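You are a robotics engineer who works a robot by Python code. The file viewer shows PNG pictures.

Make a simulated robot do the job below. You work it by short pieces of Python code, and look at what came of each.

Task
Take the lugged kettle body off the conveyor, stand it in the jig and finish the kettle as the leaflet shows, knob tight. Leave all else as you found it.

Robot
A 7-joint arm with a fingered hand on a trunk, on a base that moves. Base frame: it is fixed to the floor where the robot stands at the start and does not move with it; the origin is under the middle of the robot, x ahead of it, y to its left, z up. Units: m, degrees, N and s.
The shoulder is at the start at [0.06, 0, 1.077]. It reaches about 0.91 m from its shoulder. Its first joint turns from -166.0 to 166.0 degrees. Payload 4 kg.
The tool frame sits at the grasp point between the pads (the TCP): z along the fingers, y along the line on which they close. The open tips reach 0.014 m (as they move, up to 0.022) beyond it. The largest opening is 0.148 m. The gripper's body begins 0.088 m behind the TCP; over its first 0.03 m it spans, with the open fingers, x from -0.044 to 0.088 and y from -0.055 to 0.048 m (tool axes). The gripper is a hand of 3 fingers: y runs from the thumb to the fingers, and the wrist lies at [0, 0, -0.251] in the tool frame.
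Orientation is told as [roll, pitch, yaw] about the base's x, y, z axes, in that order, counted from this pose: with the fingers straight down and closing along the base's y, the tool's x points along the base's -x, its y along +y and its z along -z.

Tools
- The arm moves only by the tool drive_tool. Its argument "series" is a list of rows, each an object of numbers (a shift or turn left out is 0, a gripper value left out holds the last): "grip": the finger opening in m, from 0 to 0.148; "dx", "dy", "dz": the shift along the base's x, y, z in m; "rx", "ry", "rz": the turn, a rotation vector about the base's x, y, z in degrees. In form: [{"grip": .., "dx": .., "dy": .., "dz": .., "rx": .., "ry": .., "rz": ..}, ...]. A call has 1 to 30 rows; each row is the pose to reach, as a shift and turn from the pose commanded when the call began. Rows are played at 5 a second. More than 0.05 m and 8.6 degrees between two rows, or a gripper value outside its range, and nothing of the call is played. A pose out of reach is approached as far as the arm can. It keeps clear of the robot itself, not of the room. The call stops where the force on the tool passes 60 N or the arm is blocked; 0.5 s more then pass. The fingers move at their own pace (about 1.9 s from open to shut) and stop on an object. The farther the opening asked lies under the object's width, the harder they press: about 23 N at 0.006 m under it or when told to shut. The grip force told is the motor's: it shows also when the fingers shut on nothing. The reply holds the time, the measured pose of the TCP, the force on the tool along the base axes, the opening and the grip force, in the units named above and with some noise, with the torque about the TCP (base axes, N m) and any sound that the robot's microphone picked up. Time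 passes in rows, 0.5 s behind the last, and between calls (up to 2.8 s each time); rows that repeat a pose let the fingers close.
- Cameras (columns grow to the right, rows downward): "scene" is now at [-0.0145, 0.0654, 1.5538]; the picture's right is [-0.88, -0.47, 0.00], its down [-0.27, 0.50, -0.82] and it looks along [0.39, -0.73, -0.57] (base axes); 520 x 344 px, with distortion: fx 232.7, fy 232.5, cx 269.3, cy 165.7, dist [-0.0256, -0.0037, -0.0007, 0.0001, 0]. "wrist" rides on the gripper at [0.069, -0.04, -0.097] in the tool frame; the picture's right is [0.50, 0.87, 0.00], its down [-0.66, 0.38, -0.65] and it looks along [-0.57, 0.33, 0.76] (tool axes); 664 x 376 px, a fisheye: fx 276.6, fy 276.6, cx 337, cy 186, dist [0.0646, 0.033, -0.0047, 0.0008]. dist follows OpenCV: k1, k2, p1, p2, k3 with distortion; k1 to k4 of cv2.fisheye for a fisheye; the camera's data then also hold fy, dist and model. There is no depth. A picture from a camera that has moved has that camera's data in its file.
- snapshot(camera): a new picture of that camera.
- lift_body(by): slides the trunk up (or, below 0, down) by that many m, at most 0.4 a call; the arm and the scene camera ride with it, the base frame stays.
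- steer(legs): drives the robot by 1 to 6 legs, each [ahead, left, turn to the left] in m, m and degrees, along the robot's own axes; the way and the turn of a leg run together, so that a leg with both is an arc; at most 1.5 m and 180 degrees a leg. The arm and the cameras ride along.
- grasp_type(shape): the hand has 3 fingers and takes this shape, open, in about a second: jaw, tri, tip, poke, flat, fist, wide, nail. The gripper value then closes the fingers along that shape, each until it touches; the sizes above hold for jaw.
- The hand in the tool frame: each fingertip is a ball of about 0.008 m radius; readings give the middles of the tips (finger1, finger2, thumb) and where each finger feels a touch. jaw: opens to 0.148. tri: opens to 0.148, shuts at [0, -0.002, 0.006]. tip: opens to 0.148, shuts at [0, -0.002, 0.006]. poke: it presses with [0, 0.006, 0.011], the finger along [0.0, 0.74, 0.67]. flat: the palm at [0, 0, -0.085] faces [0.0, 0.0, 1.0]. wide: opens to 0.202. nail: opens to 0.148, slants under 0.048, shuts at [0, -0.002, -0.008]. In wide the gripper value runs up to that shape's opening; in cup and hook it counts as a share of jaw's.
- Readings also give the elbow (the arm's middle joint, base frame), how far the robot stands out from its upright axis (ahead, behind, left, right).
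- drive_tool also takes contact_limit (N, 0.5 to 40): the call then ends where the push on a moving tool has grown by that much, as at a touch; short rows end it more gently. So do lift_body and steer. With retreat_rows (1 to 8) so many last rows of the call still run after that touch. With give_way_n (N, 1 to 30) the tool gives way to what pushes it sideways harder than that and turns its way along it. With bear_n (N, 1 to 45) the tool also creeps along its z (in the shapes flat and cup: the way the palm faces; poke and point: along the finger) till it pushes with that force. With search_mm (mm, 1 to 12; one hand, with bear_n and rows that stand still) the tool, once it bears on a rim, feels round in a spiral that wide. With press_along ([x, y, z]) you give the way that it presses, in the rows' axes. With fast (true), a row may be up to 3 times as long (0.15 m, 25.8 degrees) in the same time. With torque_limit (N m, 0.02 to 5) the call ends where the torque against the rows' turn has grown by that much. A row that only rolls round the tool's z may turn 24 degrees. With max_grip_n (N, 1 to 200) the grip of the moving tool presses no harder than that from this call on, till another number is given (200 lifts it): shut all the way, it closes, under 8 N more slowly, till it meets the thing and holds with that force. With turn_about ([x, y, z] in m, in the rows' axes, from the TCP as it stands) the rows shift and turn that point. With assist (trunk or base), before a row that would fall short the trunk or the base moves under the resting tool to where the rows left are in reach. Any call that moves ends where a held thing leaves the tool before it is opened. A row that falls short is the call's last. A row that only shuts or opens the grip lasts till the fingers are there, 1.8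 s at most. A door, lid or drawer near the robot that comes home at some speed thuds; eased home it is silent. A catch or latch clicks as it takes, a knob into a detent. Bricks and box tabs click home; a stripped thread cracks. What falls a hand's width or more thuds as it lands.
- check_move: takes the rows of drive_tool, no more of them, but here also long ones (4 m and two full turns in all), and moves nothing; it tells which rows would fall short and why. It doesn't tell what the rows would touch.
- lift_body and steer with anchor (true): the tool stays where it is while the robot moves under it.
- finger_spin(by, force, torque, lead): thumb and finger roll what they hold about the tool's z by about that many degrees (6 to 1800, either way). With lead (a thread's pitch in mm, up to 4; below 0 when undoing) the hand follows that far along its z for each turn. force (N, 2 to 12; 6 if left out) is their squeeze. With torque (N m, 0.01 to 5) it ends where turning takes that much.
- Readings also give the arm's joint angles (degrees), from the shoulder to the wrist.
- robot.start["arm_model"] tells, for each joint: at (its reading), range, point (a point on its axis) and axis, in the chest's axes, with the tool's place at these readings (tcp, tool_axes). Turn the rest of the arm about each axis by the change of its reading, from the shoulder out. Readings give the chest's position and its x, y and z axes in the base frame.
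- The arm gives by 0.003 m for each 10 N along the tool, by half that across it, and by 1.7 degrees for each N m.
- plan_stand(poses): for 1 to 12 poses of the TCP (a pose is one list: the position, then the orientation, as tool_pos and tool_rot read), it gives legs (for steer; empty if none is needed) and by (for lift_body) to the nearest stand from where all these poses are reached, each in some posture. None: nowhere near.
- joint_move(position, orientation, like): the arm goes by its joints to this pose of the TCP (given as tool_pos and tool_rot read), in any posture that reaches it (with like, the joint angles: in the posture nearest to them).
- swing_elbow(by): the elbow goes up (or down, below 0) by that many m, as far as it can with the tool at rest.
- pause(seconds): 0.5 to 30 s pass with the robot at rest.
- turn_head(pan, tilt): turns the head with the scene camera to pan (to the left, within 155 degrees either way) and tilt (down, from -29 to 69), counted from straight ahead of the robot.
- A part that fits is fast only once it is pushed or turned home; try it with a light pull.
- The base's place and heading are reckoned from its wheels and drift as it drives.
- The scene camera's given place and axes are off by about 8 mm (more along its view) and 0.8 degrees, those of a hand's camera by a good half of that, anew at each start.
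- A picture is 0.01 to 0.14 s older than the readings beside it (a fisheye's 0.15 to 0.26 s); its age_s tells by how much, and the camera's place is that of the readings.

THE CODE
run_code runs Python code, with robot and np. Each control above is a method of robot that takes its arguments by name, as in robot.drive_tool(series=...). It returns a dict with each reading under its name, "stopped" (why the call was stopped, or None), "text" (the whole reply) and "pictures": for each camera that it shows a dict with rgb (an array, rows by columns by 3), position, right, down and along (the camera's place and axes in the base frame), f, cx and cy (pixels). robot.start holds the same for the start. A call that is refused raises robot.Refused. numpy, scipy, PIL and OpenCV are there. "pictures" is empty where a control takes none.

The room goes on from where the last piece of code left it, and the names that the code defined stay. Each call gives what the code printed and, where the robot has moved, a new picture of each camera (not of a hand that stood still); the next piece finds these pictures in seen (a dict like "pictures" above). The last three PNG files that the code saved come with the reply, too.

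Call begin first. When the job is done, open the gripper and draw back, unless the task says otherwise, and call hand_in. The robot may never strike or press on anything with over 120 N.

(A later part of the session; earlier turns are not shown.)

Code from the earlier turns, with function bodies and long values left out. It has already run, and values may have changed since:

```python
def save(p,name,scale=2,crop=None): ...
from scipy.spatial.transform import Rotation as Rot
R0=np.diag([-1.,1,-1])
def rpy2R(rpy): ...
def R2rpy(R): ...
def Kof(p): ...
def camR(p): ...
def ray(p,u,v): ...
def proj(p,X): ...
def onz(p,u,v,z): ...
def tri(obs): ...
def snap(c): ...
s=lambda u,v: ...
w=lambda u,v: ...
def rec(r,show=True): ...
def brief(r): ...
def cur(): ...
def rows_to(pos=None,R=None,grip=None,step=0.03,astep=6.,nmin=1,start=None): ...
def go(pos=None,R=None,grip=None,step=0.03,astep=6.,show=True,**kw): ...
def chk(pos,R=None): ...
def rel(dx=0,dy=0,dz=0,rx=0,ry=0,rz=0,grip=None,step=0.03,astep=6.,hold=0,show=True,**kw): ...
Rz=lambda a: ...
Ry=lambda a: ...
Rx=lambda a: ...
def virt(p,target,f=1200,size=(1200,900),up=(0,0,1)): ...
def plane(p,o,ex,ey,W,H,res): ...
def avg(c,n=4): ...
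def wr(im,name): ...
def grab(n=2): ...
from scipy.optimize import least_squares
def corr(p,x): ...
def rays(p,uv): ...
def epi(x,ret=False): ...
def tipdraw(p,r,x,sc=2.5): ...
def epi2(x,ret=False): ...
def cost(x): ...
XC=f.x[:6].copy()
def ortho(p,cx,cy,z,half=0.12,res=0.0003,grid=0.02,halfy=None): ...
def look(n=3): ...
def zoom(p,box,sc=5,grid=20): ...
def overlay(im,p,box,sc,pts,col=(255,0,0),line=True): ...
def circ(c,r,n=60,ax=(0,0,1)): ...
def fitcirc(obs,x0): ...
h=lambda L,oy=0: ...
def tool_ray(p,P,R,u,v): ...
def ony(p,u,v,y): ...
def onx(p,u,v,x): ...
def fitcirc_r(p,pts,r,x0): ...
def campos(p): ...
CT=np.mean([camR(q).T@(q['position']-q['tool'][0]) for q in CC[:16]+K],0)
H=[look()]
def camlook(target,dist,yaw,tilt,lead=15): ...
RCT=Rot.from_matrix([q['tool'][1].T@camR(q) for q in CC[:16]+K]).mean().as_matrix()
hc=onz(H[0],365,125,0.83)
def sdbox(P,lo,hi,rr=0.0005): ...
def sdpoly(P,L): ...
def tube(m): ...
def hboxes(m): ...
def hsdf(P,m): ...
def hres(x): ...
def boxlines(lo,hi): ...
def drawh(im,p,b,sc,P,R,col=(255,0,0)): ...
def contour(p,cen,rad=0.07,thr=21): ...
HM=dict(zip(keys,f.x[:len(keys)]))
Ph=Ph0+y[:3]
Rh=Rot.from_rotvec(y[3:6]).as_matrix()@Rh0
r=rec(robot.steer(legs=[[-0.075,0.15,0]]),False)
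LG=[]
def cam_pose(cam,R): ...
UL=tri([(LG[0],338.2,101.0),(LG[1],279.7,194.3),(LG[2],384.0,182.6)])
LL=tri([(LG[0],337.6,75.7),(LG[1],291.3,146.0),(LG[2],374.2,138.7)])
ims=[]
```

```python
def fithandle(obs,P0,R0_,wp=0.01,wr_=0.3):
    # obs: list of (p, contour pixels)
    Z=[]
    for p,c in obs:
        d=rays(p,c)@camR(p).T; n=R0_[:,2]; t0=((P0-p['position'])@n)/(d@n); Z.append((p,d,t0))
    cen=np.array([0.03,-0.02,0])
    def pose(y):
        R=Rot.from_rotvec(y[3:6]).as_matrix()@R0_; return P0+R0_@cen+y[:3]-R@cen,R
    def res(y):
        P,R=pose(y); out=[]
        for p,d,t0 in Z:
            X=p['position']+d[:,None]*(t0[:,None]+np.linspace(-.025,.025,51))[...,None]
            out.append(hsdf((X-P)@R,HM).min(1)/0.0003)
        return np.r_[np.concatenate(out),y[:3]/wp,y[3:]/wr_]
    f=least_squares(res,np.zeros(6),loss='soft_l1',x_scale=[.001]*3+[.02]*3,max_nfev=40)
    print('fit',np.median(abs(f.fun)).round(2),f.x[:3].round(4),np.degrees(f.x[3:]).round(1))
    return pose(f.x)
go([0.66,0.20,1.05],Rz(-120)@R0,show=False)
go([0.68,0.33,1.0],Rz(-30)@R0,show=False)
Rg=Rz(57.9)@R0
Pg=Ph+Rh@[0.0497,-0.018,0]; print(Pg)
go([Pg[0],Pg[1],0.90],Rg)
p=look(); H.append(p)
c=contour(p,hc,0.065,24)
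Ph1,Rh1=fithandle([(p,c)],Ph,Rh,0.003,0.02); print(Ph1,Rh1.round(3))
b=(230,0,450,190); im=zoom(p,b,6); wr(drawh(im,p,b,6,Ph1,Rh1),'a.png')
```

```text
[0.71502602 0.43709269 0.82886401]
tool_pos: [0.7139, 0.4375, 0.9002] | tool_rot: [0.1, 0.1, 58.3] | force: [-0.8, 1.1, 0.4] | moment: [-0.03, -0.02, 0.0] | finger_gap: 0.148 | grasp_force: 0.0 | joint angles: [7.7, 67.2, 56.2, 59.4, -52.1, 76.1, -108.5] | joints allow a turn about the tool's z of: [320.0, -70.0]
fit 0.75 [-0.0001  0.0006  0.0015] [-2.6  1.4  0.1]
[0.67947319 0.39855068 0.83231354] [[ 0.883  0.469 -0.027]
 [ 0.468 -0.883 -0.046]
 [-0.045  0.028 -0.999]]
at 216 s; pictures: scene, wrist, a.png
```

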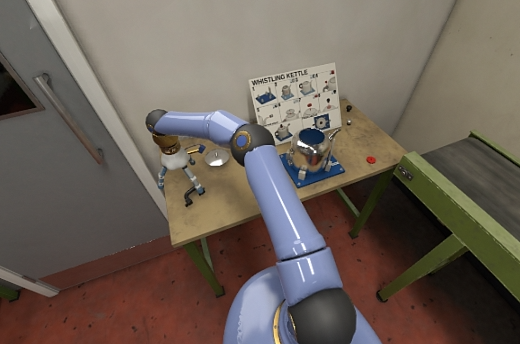

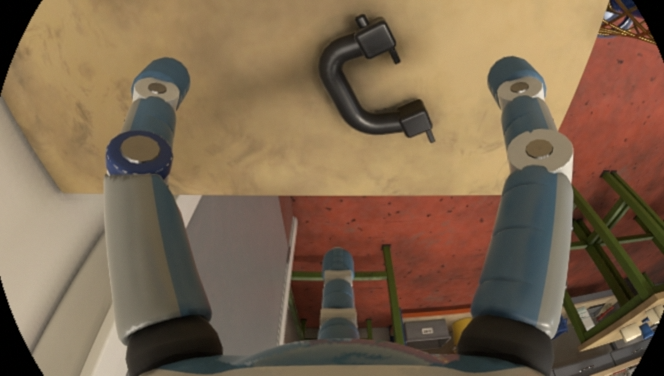

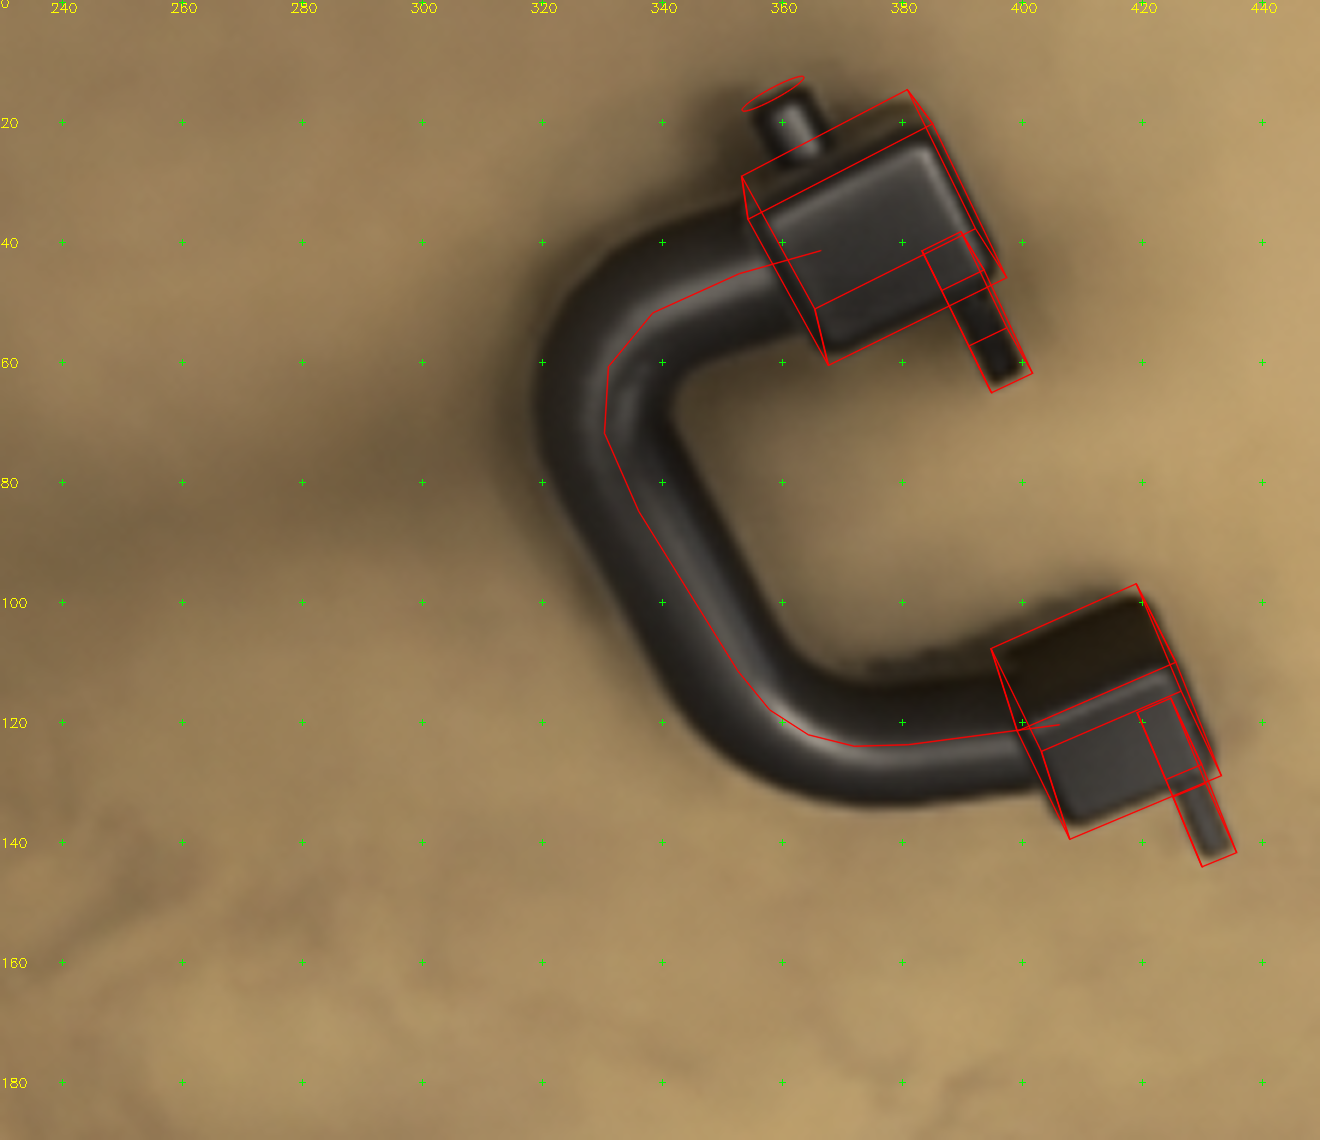

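```python
def tcp(p): return campos(p)
def fine(target,R=None,grip=None,**kw):
    """move so that the averaged measured TCP comes to target"""
    p=snap('wrist'); q=corr(p,XC); P=(campos(q)+cur()[0])/2
    d=np.array(target)-P; rv=np.zeros(3)
    if R is not None:
        Rm=Rot.from_matrix([camR(q)@RCT.T,cur()[1]]).mean().as_matrix(); rv=Rot.from_matrix(R@Rm.T).as_rotvec(degrees=True)
    return rel(*d,*rv,grip=grip,**kw)
Pg=Ph1+Rh1@[0.0492,-0.018,0]; print(Pg)
fine([Pg[0],Pg[1],0.865],Rg,grip=0.04,step=0.01,hold=5)
fine([Pg[0],Pg[1],0.845],Rg,step=0.005,contact_limit=3)
r=rel(dz=-0.016,step=0.001,contact_limit=3)
p=look(); print(campos(p))
```

```text
[0.71446058 0.43744949 0.82959239]
tool_pos: [0.7135, 0.4378, 0.8652] | tool_rot: [0.2, 0.1, 58.1] | force: [-0.3, -0.2, -0.3] | mean force: [0.07, 0.05, 0.03] | moment: [-0.04, -0.02, -0.01] | finger_gap: 0.0415 | grasp_force: 4.0 | joint angles: [7.7, 69.5, 54.5, 60.8, -53.1, 72.3, -107.5] | joints allow a turn about the tool's z of: [320.0, -70.0]
tool_pos: [0.714, 0.4362, 0.8439] | tool_rot: [-0.4, 0.0, 57.5] | force: [-0.4, 0.4, -0.6] | moment: [-0.02, 0.05, 0.03] | finger_gap: 0.0408 | grasp_force: 0.1 | joint angles: [8.1, 71.9, 55.3, 61.6, -56.2, 70.7, -105.6] | joints allow a turn about the tool's z of: [320.0, -70.0]
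tool_pos: [0.7132, 0.4359, 0.8348] | tool_rot: [-0.4, -0.1, 57.5] | force: [0.3, 0.1, 1.8] | moment: [0.01, 0.04, 0.0] | finger_gap: 0.0404 | grasp_force: 0.0 | touch: [[0.0219, 0.0155, 0.0143], [-0.0217, 0.0164, 0.0154], -] | joint angles: [7.9, 72.7, 54.7, 61.6, -56.4, 69.8, -105.5] | joints allow a turn about the tool's z of: [320.0, -70.0] | stopped in row 13: the force on the tool changed by as much as was asked; the commanded pose now lies on the row's line, as far along as the tool got
[0.71412974 0.43729147 0.83467568]
at 223 s; pictures: scene, wrist
```

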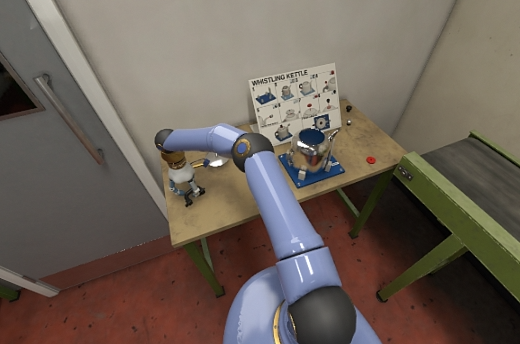

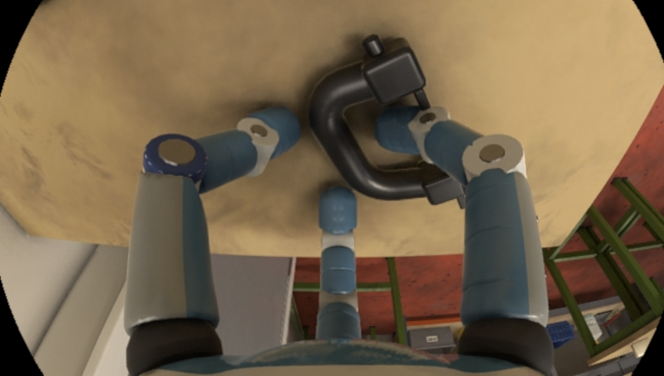

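```python
rel(dz=0.0006,hold=1,show=False)
r=rel(grip=0.028,hold=3,max_grip_n=8); print(r['fingertips'])
r=rel(grip=0.012,hold=4,max_grip_n=8); print(r['fingertips'])
r=rel(grip=0.008,hold=4,max_grip_n=25); print(r['fingertips'])
```

```text
tool_pos: [0.7133, 0.4361, 0.8351] | tool_rot: [-0.4, -0.1, 57.5] | force: [-0.7, -0.4, 0.7] | mean force: [-0.06, 0.02, 0.9] | moment: [0.02, 0.03, 0.04] | finger_gap: 0.0277 | grasp_force: 0.0 | touch: [-, [-0.0169, 0.014, 0.0159], -] | joint angles: [7.9, 72.6, 54.7, 61.6, -56.4, 69.7, -105.5] | joints allow a turn about the tool's z of: [320.0, -70.0]
[[0.0193, 0.0107, 0.0059], [-0.0195, 0.0108, 0.0055], [-0.0005, -0.0215, 0.0059]]
tool_pos: [0.7133, 0.436, 0.8346] | tool_rot: [-0.4, 0.0, 57.5] | force: [0.3, 0.8, 0.3] | mean force: [-0.05, -0.06, 0.96] | moment: [-0.05, 0.02, -0.03] | finger_gap: 0.0216 | grasp_force: 7.9 | touch: [[0.012, 0.0058, 0.0051], [-0.0091, 0.0094, 0.0056], [0.0053, -0.0126, 0.0057]] | joint angles: [7.8, 72.6, 54.7, 61.6, -56.4, 69.8, -105.5] | joints allow a turn about the tool's z of: [320.0, -70.0]
[[0.0162, 0.0082, 0.0055], [-0.0152, 0.0078, 0.0055], [-0.0006, -0.0155, 0.0044]]
tool_pos: [0.7132, 0.4361, 0.8347] | tool_rot: [-0.4, 0.0, 57.5] | force: [-0.2, 0.3, 1.4] | mean force: [0.11, -0.24, 0.72] | moment: [-0.04, 0.04, -0.04] | finger_gap: 0.0187 | grasp_force: 16.3 | touch: [[0.0124, 0.0078, 0.0056], [-0.004, 0.0024, 0.0046], [0.0037, -0.0076, 0.0034]] | joint angles: [7.8, 72.7, 54.7, 61.5, -56.4, 69.8, -105.5] | joints allow a turn about the tool's z of: [320.0, -70.0]
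[[0.0166, 0.0096, 0.0065], [-0.0079, 0.0009, 0.0012], [0.0, -0.0112, 0.0035]]
at 229 s; pictures: scene, wrist
```

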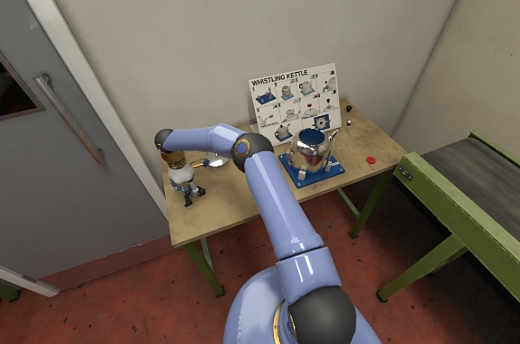

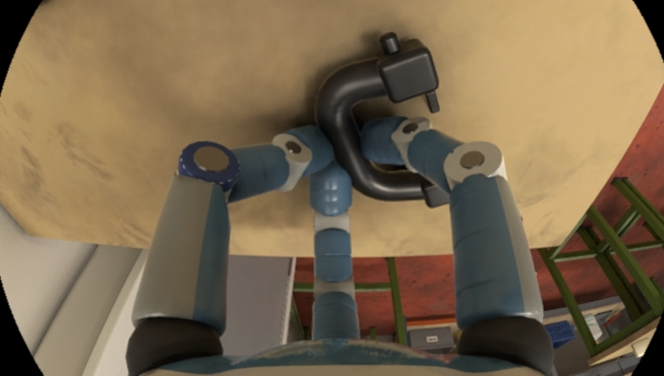

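```python
rel(grip=0.02,hold=2,show=False)
rel(grip=0.038,hold=3)
rel(dz=0.07,step=0.01,show=False)
rel(grip=0.1,hold=4,show=False)
p1=look(); 
Rg=Rz(120)@R0
chk([0.715,0.415,0.90],Rg)
go([0.715,0.415,0.90],Rg)
p2=look()
Ph1,Rh1=fithandle([(p1,contour(p1,hc,0.06,24)),(p2,contour(p2,hc,0.06,24))],Ph,Rh,0.01,0.1); print(Ph1,Rh1.round(3))
b=(220,0,450,190); wr(np.hstack([drawh(zoom(p,b,4),p,b,4,Ph1,Rh1) for p in (p1,p2)]),'a.png')
```

```text
tool_pos: [0.7133, 0.4358, 0.8347] | tool_rot: [-0.4, 0.0, 57.5] | force: [0.0, 0.3, 1.0] | mean force: [-0.03, -0.22, 0.8] | moment: [-0.05, 0.02, -0.01] | finger_gap: 0.0394 | grasp_force: 0.1 | touch: [[0.021, 0.0148, 0.0141], -, -] | joint angles: [7.9, 72.6, 54.7, 61.6, -56.4, 69.8, -105.5] | joints allow a turn about the tool's z of: [320.0, -70.0]
every row is in reach
fingertips at the last pose, as now bent (base frame): [[0.716, 0.356, 0.895], [0.666, 0.442, 0.895], [0.766, 0.443, 0.895]]
tool_pos: [0.714, 0.4131, 0.9009] | tool_rot: [-0.1, 0.0, 120.1] | force: [-0.2, -0.2, -0.6] | moment: [0.02, 0.04, 0.02] | finger_gap: 0.0979 | grasp_force: 0.0 | joint angles: [13.0, 69.8, 64.0, 61.8, -59.4, 78.4, -169.1] | joints allow a turn about the tool's z of: [360.0, 0.0]
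fit 1.09 [-0.0043 -0.0015  0.0005] [-0.8  2.3 -3. ]
[0.67363513 0.39741222 0.83068907] [[ 0.906  0.421 -0.045]
 [ 0.421 -0.907 -0.014]
 [-0.046 -0.006 -0.999]]
at 239 s; pictures: scene, wrist, a.png
```

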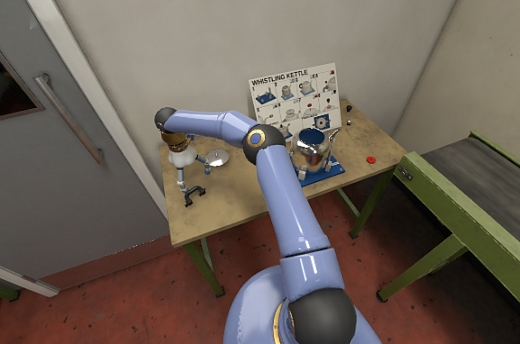

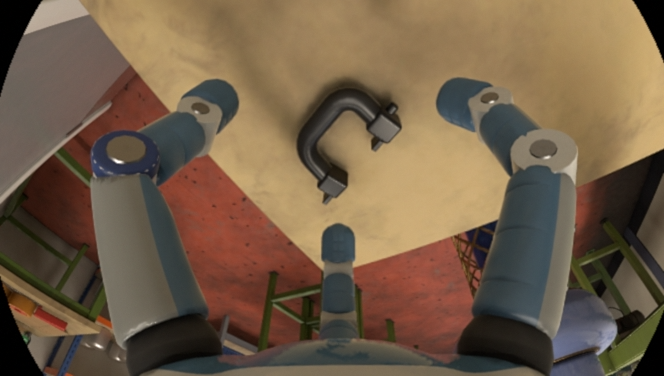

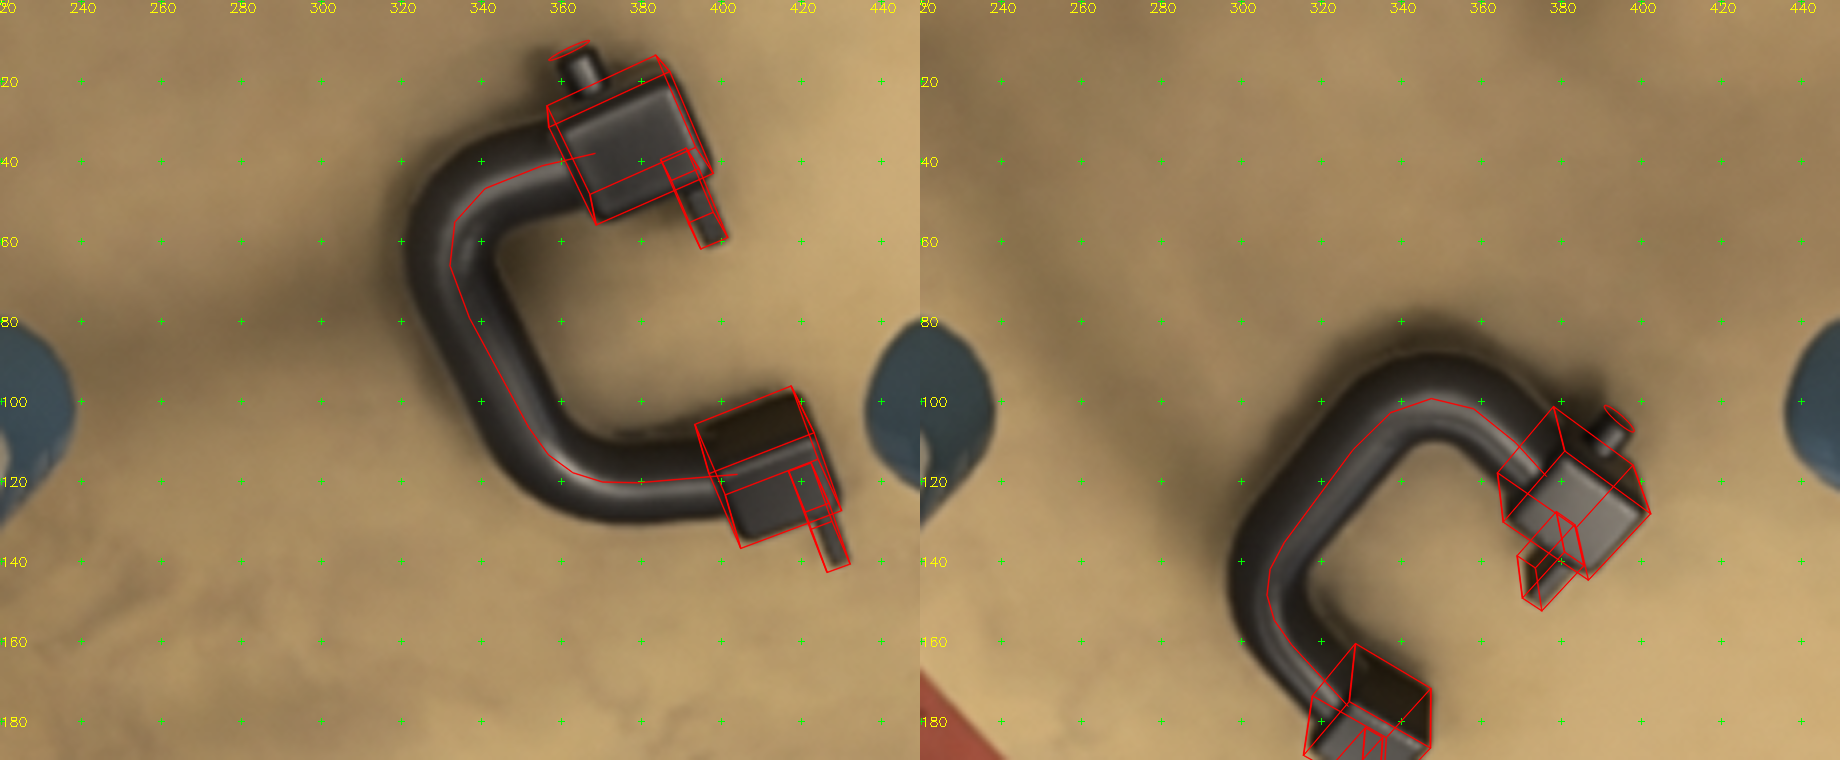

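```python
Pg=Ph1+Rh1@[0.0402,0.0084,0]; print(Pg)
fine([Pg[0],Pg[1],0.865],Rg,grip=0.036,step=0.01,hold=6)
fine([Pg[0],Pg[1],0.845],Rg,step=0.005,contact_limit=3)
r=rel(dz=-0.016,step=0.001,contact_limit=3)
p=look(); print(campos(p))
```

```text
[0.71359037 0.40671477 0.82878084]
tool_pos: [0.7144, 0.4087, 0.8656] | tool_rot: [-0.1, 0.0, 120.0] | force: [-0.7, 0.4, 0.2] | mean force: [0.17, 0.01, -0.16] | moment: [-0.03, -0.02, -0.02] | finger_gap: 0.035 | grasp_force: 0.1 | joint angles: [13.8, 72.0, 62.0, 63.7, -60.6, 74.6, -168.5] | joints allow a turn about the tool's z of: [360.0, 0.0]
tool_pos: [0.7142, 0.4041, 0.8452] | tool_rot: [-0.1, 0.0, 120.0] | force: [0.6, 0.2, -0.6] | moment: [0.04, -0.01, 0.05] | finger_gap: 0.0351 | grasp_force: 0.0 | joint angles: [14.4, 74.2, 62.6, 64.5, -62.9, 73.5, -167.7] | joints allow a turn about the tool's z of: [360.0, 0.0]
tool_pos: [0.7131, 0.4049, 0.8347] | tool_rot: [0.0, 0.0, 120.0] | force: [0.1, -0.3, 0.4] | moment: [0.02, 0.03, -0.01] | finger_gap: 0.0365 | grasp_force: 0.0 | touch: [[0.0218, 0.013, 0.0149], [-0.0215, 0.012, 0.0143], [0.0001, -0.0285, 0.0149]] | joint angles: [14.2, 75.0, 61.9, 64.5, -63.2, 72.6, -167.7] | joints allow a turn about the tool's z of: [360.0, 0.0] | stopped in row 13: the force on the tool changed by as much as was asked; the commanded pose now lies on the row's line, as far along as the tool got
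[0.71433584 0.40551221 0.83505834]
at 246 s; pictures: scene, wrist
```

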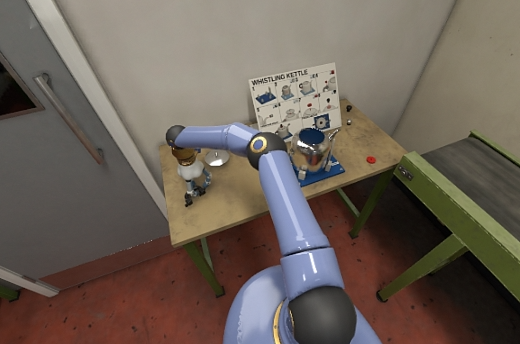

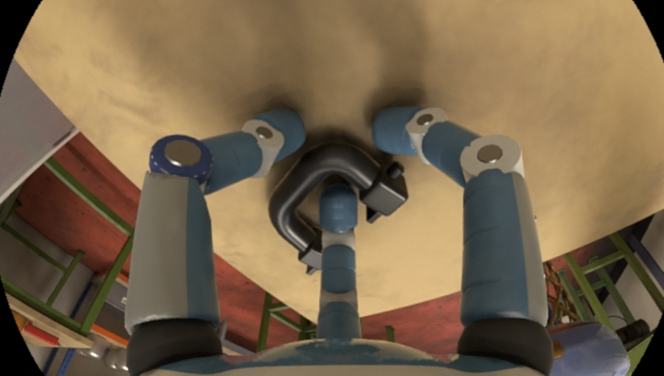

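```python
r=rel(grip=0.024,hold=3,max_grip_n=8); print(r['fingertips'])
r=rel(grip=0.010,hold=4,max_grip_n=8); print(r['fingertips'])
r=rel(grip=0.006,hold=4,max_grip_n=14); print(r['fingertips'])
```

```text
tool_pos: [0.7131, 0.4049, 0.8345] | tool_rot: [-0.1, 0.0, 120.0] | force: [-0.5, 0.0, -0.5] | mean force: [0.11, 0.15, 0.21] | moment: [-0.02, -0.01, -0.01] | finger_gap: 0.0248 | grasp_force: 6.7 | touch: [[0.0083, 0.0081, 0.0054], [-0.0107, 0.0061, 0.0053], [-0.0031, -0.012, 0.005]] | joint angles: [14.2, 75.0, 61.9, 64.5, -63.2, 72.5, -167.6] | joints allow a turn about the tool's z of: [360.0, 0.0]
[[0.0137, 0.0082, 0.0034], [-0.0152, 0.0087, 0.0042], [0.001, -0.017, 0.0041]]
tool_pos: [0.7131, 0.4049, 0.8344] | tool_rot: [-0.1, 0.0, 120.0] | force: [-0.4, 0.1, 0.7] | mean force: [0.12, -0.07, -0.2] | moment: [0.01, 0.0, 0.02] | finger_gap: 0.0247 | grasp_force: 8.1 | touch: [[0.0085, 0.0065, 0.005], [-0.0112, 0.0058, 0.0052], [-0.0031, -0.0112, 0.0054]] | joint angles: [14.2, 75.0, 61.9, 64.5, -63.2, 72.5, -167.6] | joints allow a turn about the tool's z of: [360.0, 0.0]
[[0.0137, 0.0082, 0.0034], [-0.0152, 0.0087, 0.0042], [0.001, -0.017, 0.0041]]
tool_pos: [0.7132, 0.4049, 0.8345] | tool_rot: [-0.1, 0.0, 120.1] | force: [-0.1, 0.5, 0.2] | mean force: [-0.09, -0.19, 0.01] | moment: [0.02, 0.02, 0.02] | finger_gap: 0.0247 | grasp_force: 13.8 | touch: [[0.008, 0.0065, 0.005], [-0.011, 0.0059, 0.005], [-0.003, -0.0114, 0.0051]] | joint angles: [14.2, 75.0, 61.9, 64.5, -63.2, 72.5, -167.6] | joints allow a turn about the tool's z of: [360.0, 0.0]
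[[0.0135, 0.0077, 0.0027], [-0.015, 0.0087, 0.0045], [0.0003, -0.0149, 0.0033]]
at 249 s; pictures: scene, wrist
```

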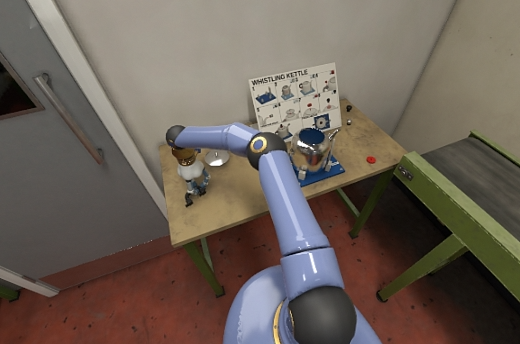

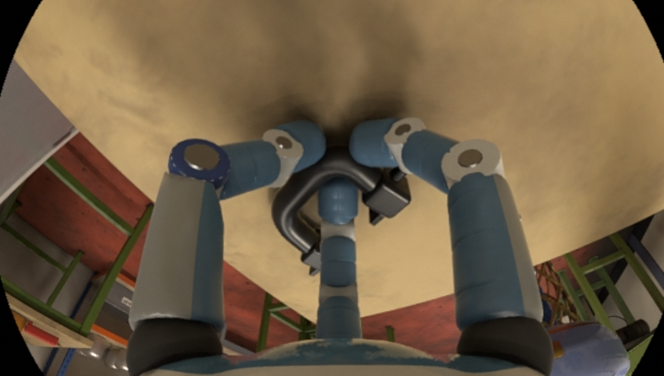

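```python
pg0=look()
r=rel(dz=0.02,step=0.004,hold=1); print(r['fingertips'])
r=rel(dz=0.08,step=0.015,hold=1); print(r['fingertips'])
pg1=look()
b=(250,110,430,290); wr(np.hstack([zoom(p,b,5,10) for p in (pg0,pg1)]),'a.png')
```

```text
tool_pos: [0.7134, 0.4061, 0.8483] | tool_rot: [-0.1, 0.0, 120.1] | force: [-0.6, 0.0, 0.0] | moment: [-0.01, 0.02, 0.01] | finger_gap: 0.0102 | grasp_force: 6.9 | joint angles: [14.2, 73.7, 62.2, 64.4, -62.3, 73.6, -167.9] | joints allow a turn about the tool's z of: [360.0, 0.0] | stopped in row 5: the held thing left the tool; the commanded pose is now the measured one
[[0.0096, 0.0064, 0.0054], [-0.0098, 0.0058, 0.006], [0.0001, -0.0133, 0.0064]]
tool_pos: [0.7125, 0.4057, 0.9289] | tool_rot: [-0.1, 0.0, 120.1] | force: [0.5, -0.8, -0.7] | moment: [0.04, -0.01, 0.01] | finger_gap: 0.0061 | grasp_force: 0.1 | joint angles: [14.2, 66.9, 64.7, 62.1, -57.4, 80.5, -170.1] | joints allow a turn about the tool's z of: [360.0, 0.0]
[[0.0085, 0.0057, 0.0066], [-0.0094, 0.0045, 0.0057], [0.0006, -0.0115, 0.0065]]
at 254 s; pictures: scene, wrist, a.png
```

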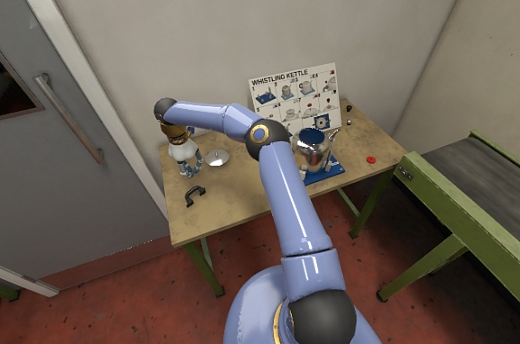

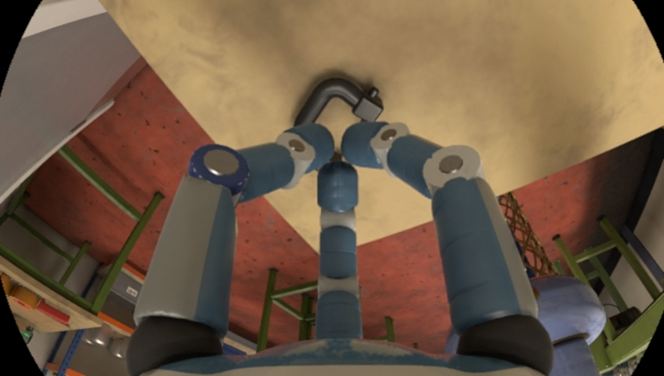

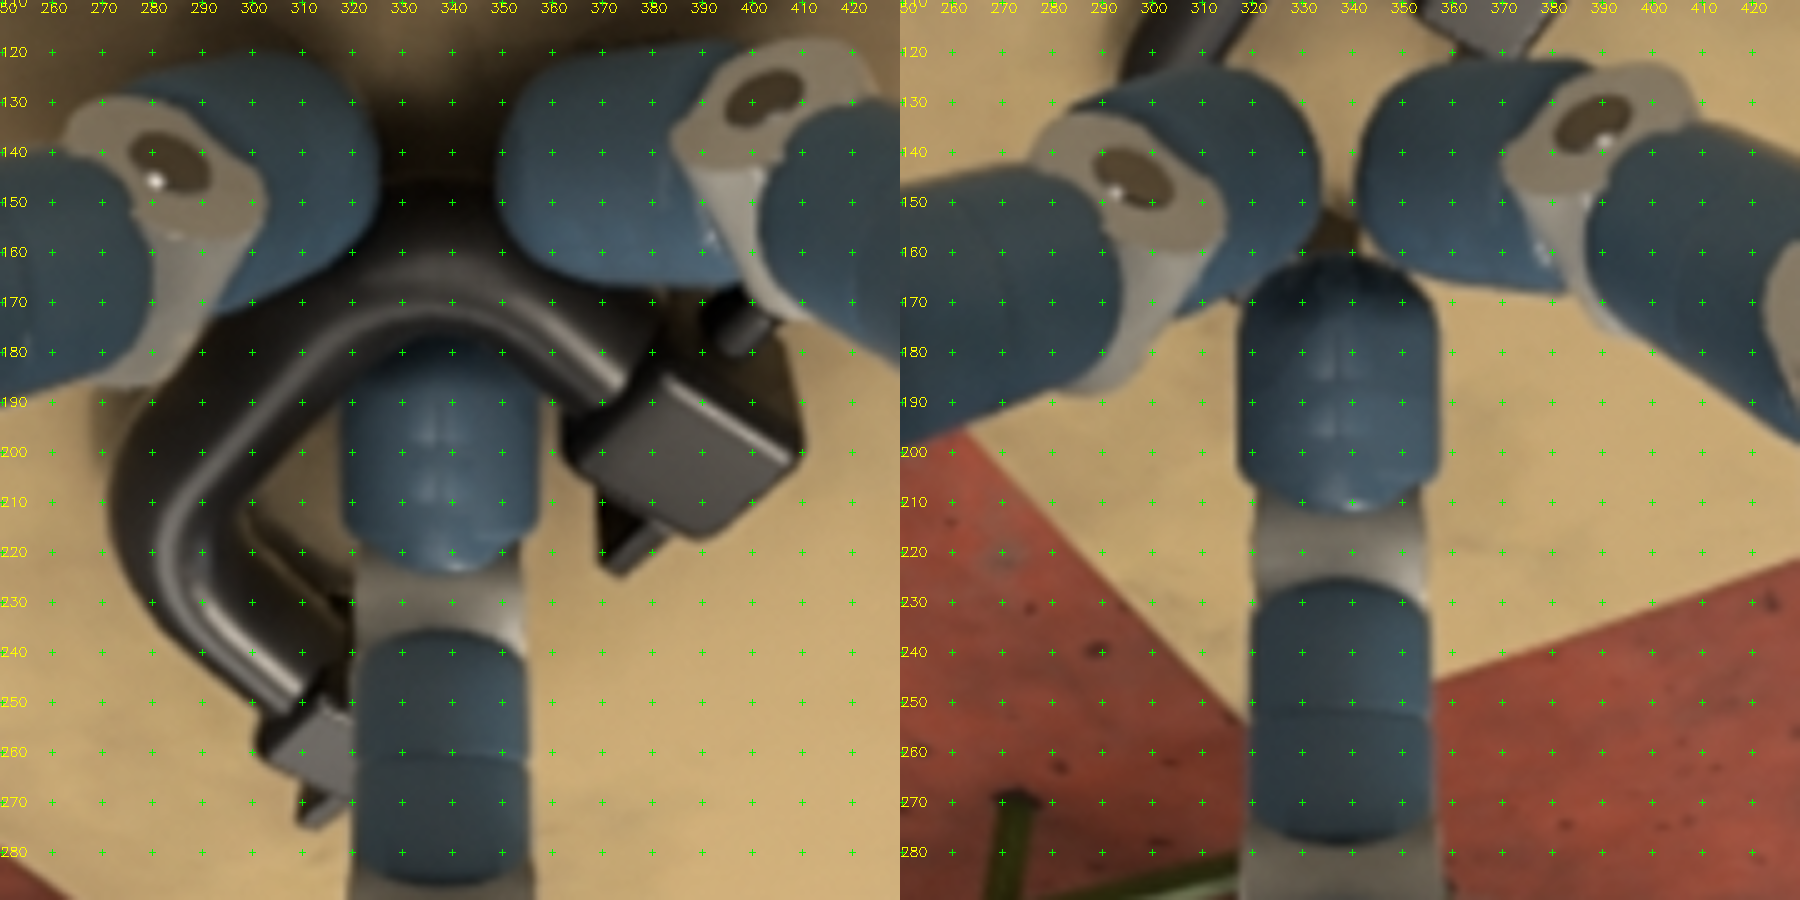

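```python
rel(grip=0.1,hold=6,show=False)
rec(robot.grasp_type(shape='nail'),False)
rel(dz=-0.03,show=False)
p2=look()
Ph1,Rh1=fithandle([(p2,contour(p2,hc,0.06,24))],Ph1,Rh1,0.01,0.1); print(Ph1,Rh1.round(3))
b=(220,0,450,210); wr(drawh(zoom(p2,b,5),p2,b,5,Ph1,Rh1),'a.png')
```

```text
fit 0.67 [-0.0001  0.0004  0.002 ] [-1.6 -0.3  5.2]
[0.67637527 0.39633249 0.83348163] [[ 0.865  0.501 -0.037]
 [ 0.499 -0.865 -0.045]
 [-0.054  0.021 -0.998]]
at 258 s; pictures: scene, wrist, a.png
```

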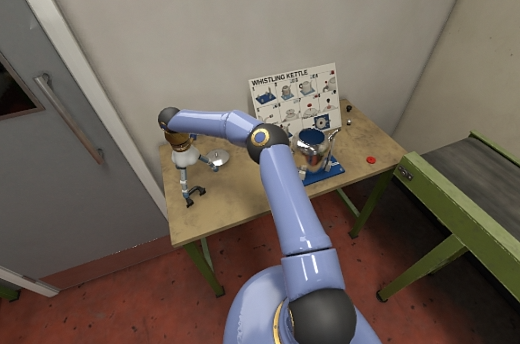

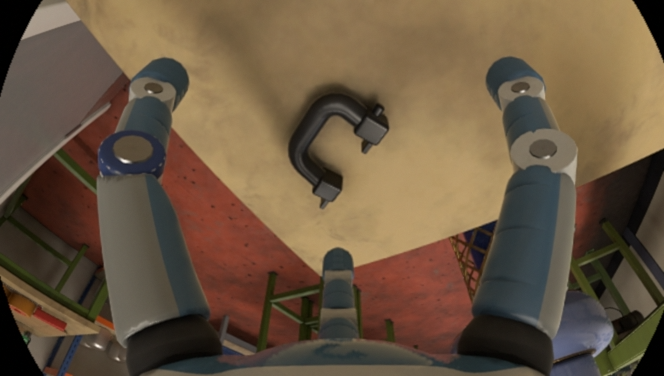

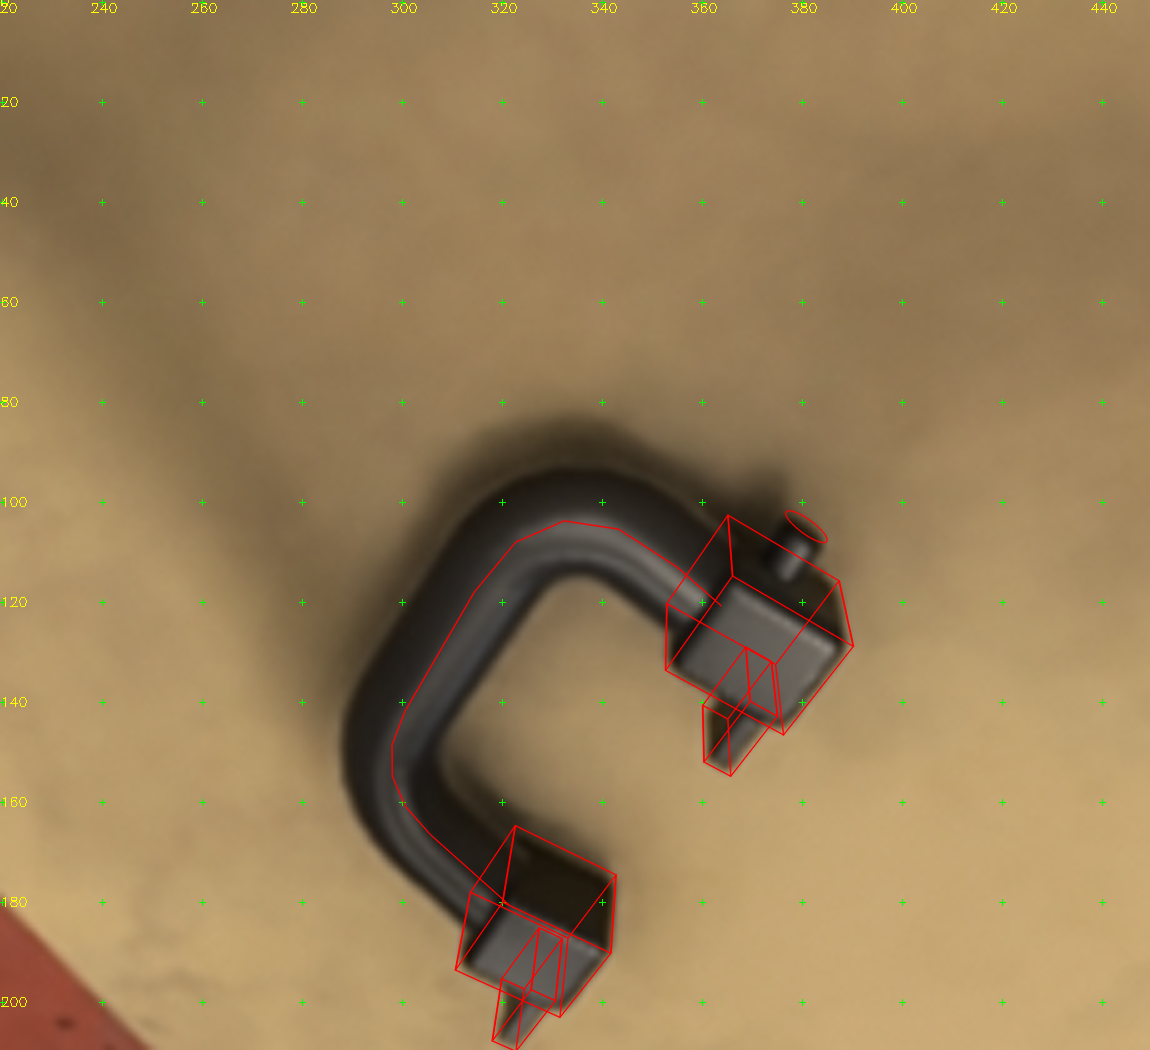

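```python
Pg=Ph1+Rh1@[0.0402,0.0084,0]; Pg=onz(p2,*proj(p2,Pg)[0],0.829); print(Pg)
Rg=Rz(123)@R0
fine([Pg[0],Pg[1],0.86],Rg,grip=0.034,step=0.01,hold=8)
fine([Pg[0],Pg[1],0.83],Rg,step=0.005,contact_limit=3)
r=rel(dz=-0.016,step=0.001,contact_limit=3)
p=look(); print(campos(p))
```

```text
[0.71444898 0.40970792 0.829     ]
tool_pos: [0.7135, 0.4099, 0.8578] | tool_rot: [0.1, 0.0, 122.7] | force: [0.1, -0.1, -0.3] | mean force: [0.02, -0.16, 0.04] | moment: [-0.02, 0.01, 0.0] | finger_gap: 0.0347 | grasp_force: 0.1 | joint angles: [13.7, 73.0, 62.6, 63.7, -61.7, 74.7, -170.8] | joints allow a turn about the tool's z of: [360.0, 0.0]
tool_pos: [0.7142, 0.4103, 0.8299] | tool_rot: [-0.3, -0.3, 123.3] | force: [0.5, -0.2, 0.8] | moment: [-0.02, -0.02, -0.03] | finger_gap: 0.0349 | grasp_force: 0.1 | joint angles: [13.5, 75.3, 61.1, 63.9, -62.7, 71.8, -171.1] | joints allow a turn about the tool's z of: [360.0, 0.0]
tool_pos: [0.7138, 0.41, 0.8194] | tool_rot: [-0.3, -0.3, 123.3] | force: [-0.7, 0.3, 1.8] | moment: [-0.04, 0.0, -0.02] | finger_gap: 0.0342 | grasp_force: 0.1 | touch: [[0.0176, 0.009, -0.0001], [-0.0159, 0.0138, -0.0003], -] | joint angles: [13.2, 76.2, 60.4, 63.6, -62.9, 70.8, -171.1] | joints allow a turn about the tool's z of: [360.0, 0.0] | stopped in row 14: the force on the tool changed by as much as was asked; the commanded pose now lies on the row's line, as far along as the tool got
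[0.71440892 0.4099797  0.81960117]
at 266 s; pictures: scene, wrist
```

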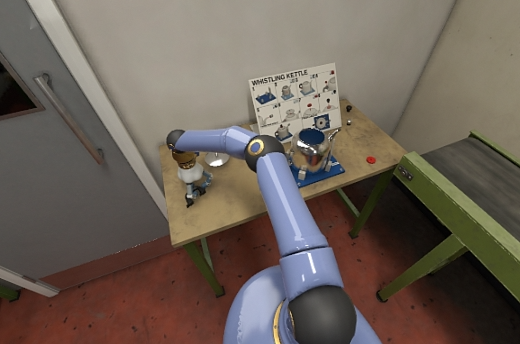

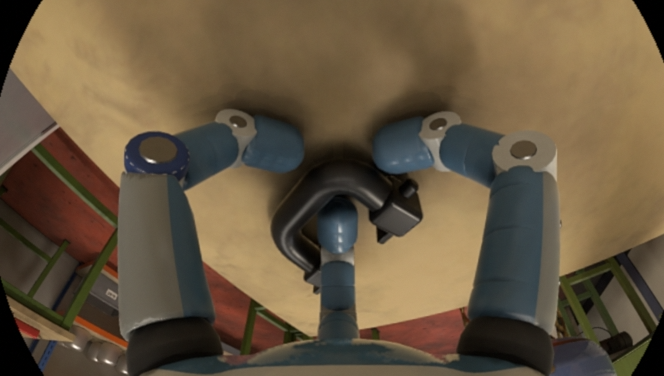

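```python
r=rel(hold=3,bear_n=3); print(r['fingertips'])
r=rel(grip=0.0,hold=8,max_grip_n=6,bear_n=3); print(r['fingertips'])
pg0=look()
r=rel(dz=0.016,step=0.004,hold=2); print(r['fingertips'])
pg1=look()
b=(250,120,430,300); wr(np.hstack([zoom(p,b,5,10) for p in (pg0,pg1)]),'a.png')
```

```text
tool_pos: [0.7134, 0.4103, 0.8194] | tool_rot: [-0.2, -0.2, 123.2] | force: [0.7, -1.3, 2.6] | mean force: [-0.16, -0.47, 2.79] | moment: [-0.08, 0.01, 0.0] | finger_gap: 0.0341 | grasp_force: 0.0 | touch: [[0.0173, 0.0121, 0.0003], -, -] | joint angles: [13.1, 76.2, 60.3, 63.7, -63.0, 70.8, -170.9] | joints allow a turn about the tool's z of: [360.0, 0.0]
[[0.0218, 0.0114, -0.0085], [-0.0216, 0.0123, -0.0073], [0.0002, -0.0238, -0.0084]]
tool_pos: [0.7144, 0.4103, 0.8187] | tool_rot: [-0.2, -0.1, 123.2] | force: [0.0, -0.5, 2.8] | mean force: [-0.21, -0.19, 2.27] | moment: [0.01, 0.02, -0.01] | finger_gap: 0.0202 | grasp_force: 6.0 | touch: [[0.0104, 0.0068, -0.0071], [-0.0101, 0.0057, -0.0086], [-0.0023, -0.0128, -0.0075]] | joint angles: [13.1, 76.2, 60.2, 63.7, -63.0, 70.7, -170.9] | joints allow a turn about the tool's z of: [360.0, 0.0]
[[0.014, 0.0076, -0.0088], [-0.0138, 0.0082, -0.009], [-0.0007, -0.0189, -0.009]]
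tool_pos: [0.7124, 0.4109, 0.8329] | tool_rot: [-0.3, -0.1, 123.2] | force: [-0.6, 0.4, -0.2] | mean force: [-0.03, 0.52, -0.56] | moment: [-0.03, -0.04, -0.03] | finger_gap: 0.0193 | grasp_force: 4.0 | touch: [[0.0086, 0.0067, -0.0086], [-0.0108, 0.0044, -0.0093], [-0.0031, -0.0128, -0.0083]] | joint angles: [13.4, 74.6, 60.7, 64.4, -62.1, 71.6, -170.8] | joints allow a turn about the tool's z of: [360.0, 0.0]
[[0.0143, 0.0071, -0.0083], [-0.0146, 0.0078, -0.0077], [-0.0002, -0.0184, -0.0075]]
at 272 s; pictures: scene, wrist, a.png
```

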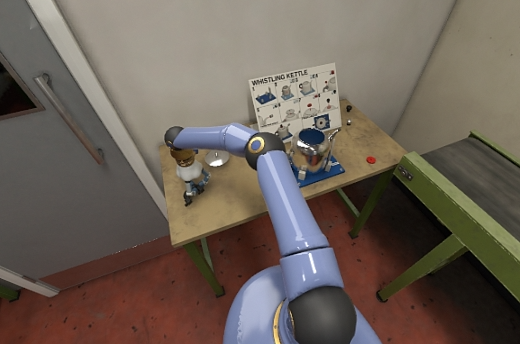

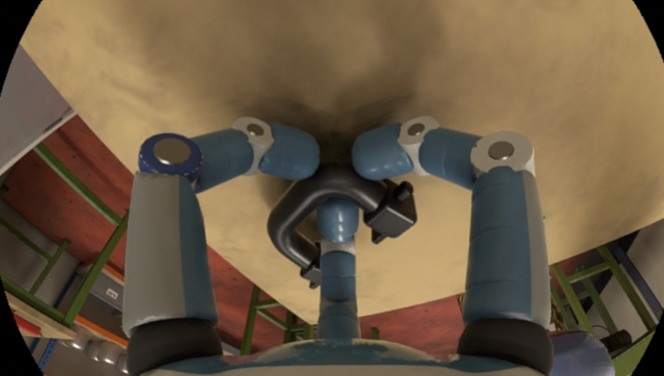

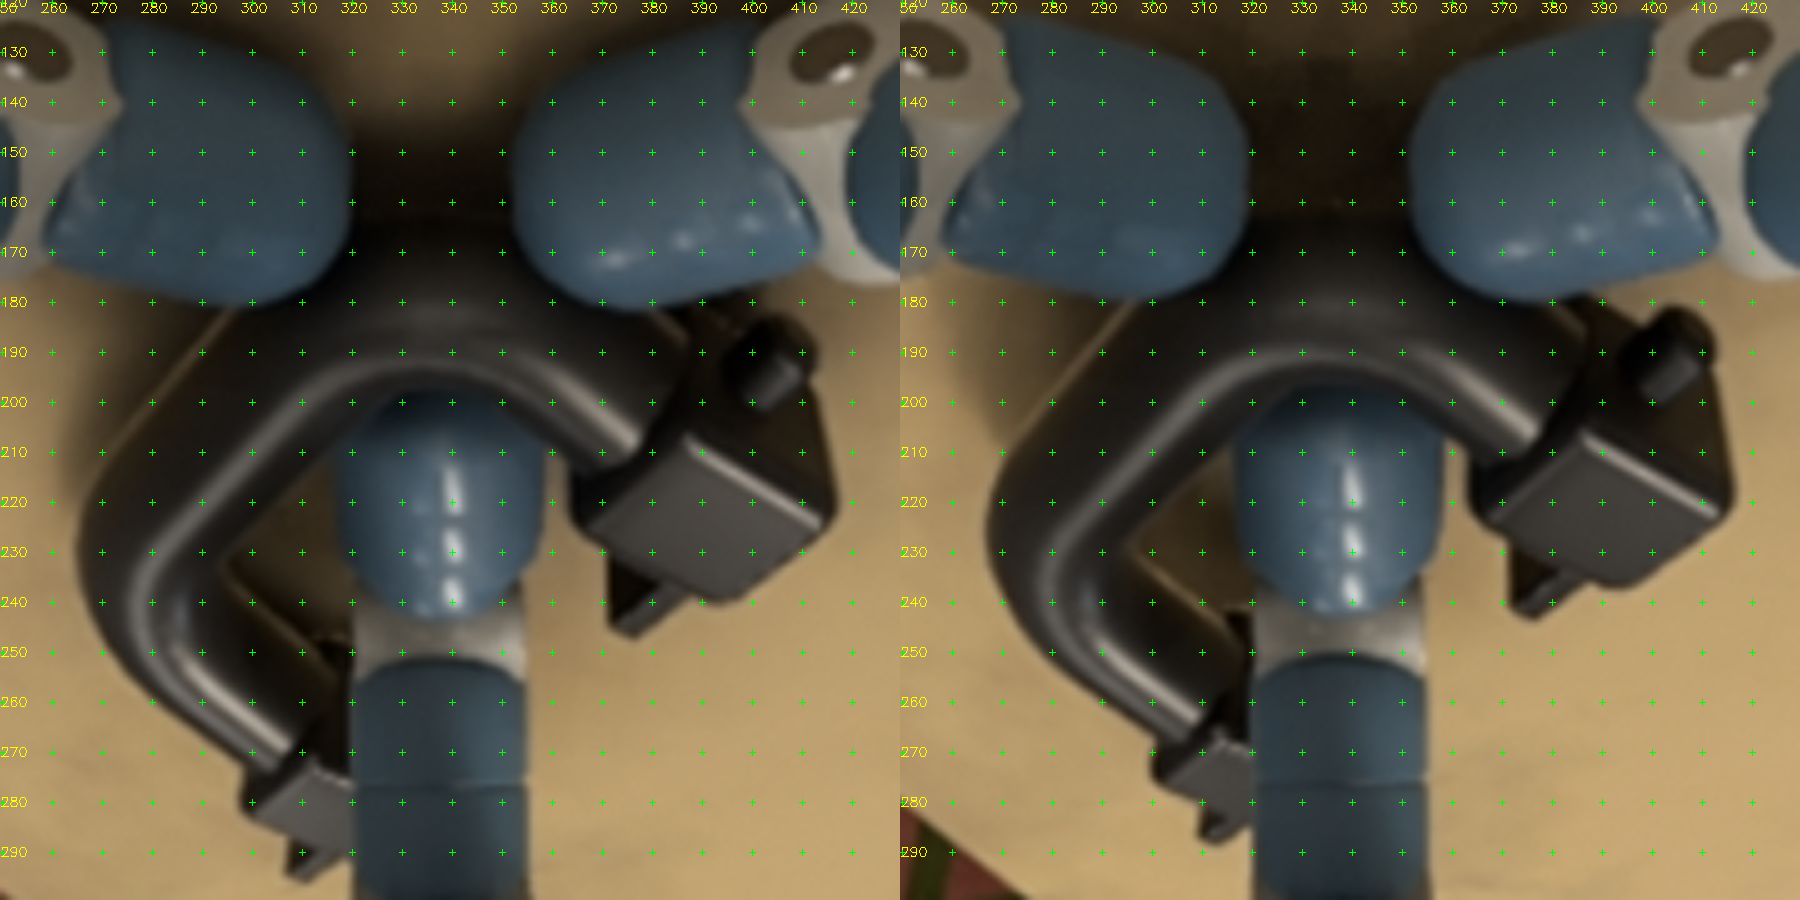

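```python
r=rec(robot.pause(seconds=4)); pg2=look()
r=rel(grip=0.0,hold=6,max_grip_n=9); print(r['fingertips'])
r=rec(robot.pause(seconds=3)); pg3=look()
wr(np.hstack([zoom(p,b,5,10) for p in (pg2,pg3)]),'a.png')
```

```text
tool_pos: [0.7125, 0.4108, 0.8327] | tool_rot: [-0.2, -0.1, 123.2] | force: [-0.8, 0.4, -0.2] | mean force: [0.13, 0.11, -0.47] | moment: [-0.03, -0.02, -0.02] | finger_gap: 0.0192 | grasp_force: 4.5 | touch: [[0.0079, 0.0072, -0.0085], [-0.0109, 0.0053, -0.0094], [-0.0035, -0.0131, -0.0083]] | joint angles: [13.4, 74.7, 60.7, 64.3, -62.1, 71.6, -170.9]
tool_pos: [0.7125, 0.4108, 0.8327] | tool_rot: [-0.2, -0.1, 123.2] | force: [0.4, 0.1, -0.2] | mean force: [-0.07, -0.2, -0.2] | moment: [0.0, -0.02, -0.01] | finger_gap: 0.0195 | grasp_force: 6.2 | touch: [[0.008, 0.0055, -0.0105], [-0.011, 0.0046, -0.0092], [-0.003, -0.0126, -0.0099]] | joint angles: [13.4, 74.7, 60.7, 64.3, -62.1, 71.6, -170.9] | joints allow a turn about the tool's z of: [360.0, 0.0]
[[0.0133, 0.0073, -0.0087], [-0.0138, 0.0078, -0.0099], [-0.0003, -0.0177, -0.0088]]
tool_pos: [0.7125, 0.4108, 0.8327] | tool_rot: [-0.2, -0.1, 123.2] | force: [-0.3, 0.5, -0.5] | mean force: [-0.26, 0.02, -0.59] | moment: [0.0, -0.04, 0.0] | finger_gap: 0.0194 | grasp_force: 6.1 | touch: [[0.0073, 0.006, -0.0098], [-0.0114, 0.0038, -0.0089], [-0.0024, -0.012, -0.0092]] | joint angles: [13.4, 74.7, 60.7, 64.3, -62.1, 71.6, -170.9]
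at 281 s; pictures: scene, wrist, a.png
```

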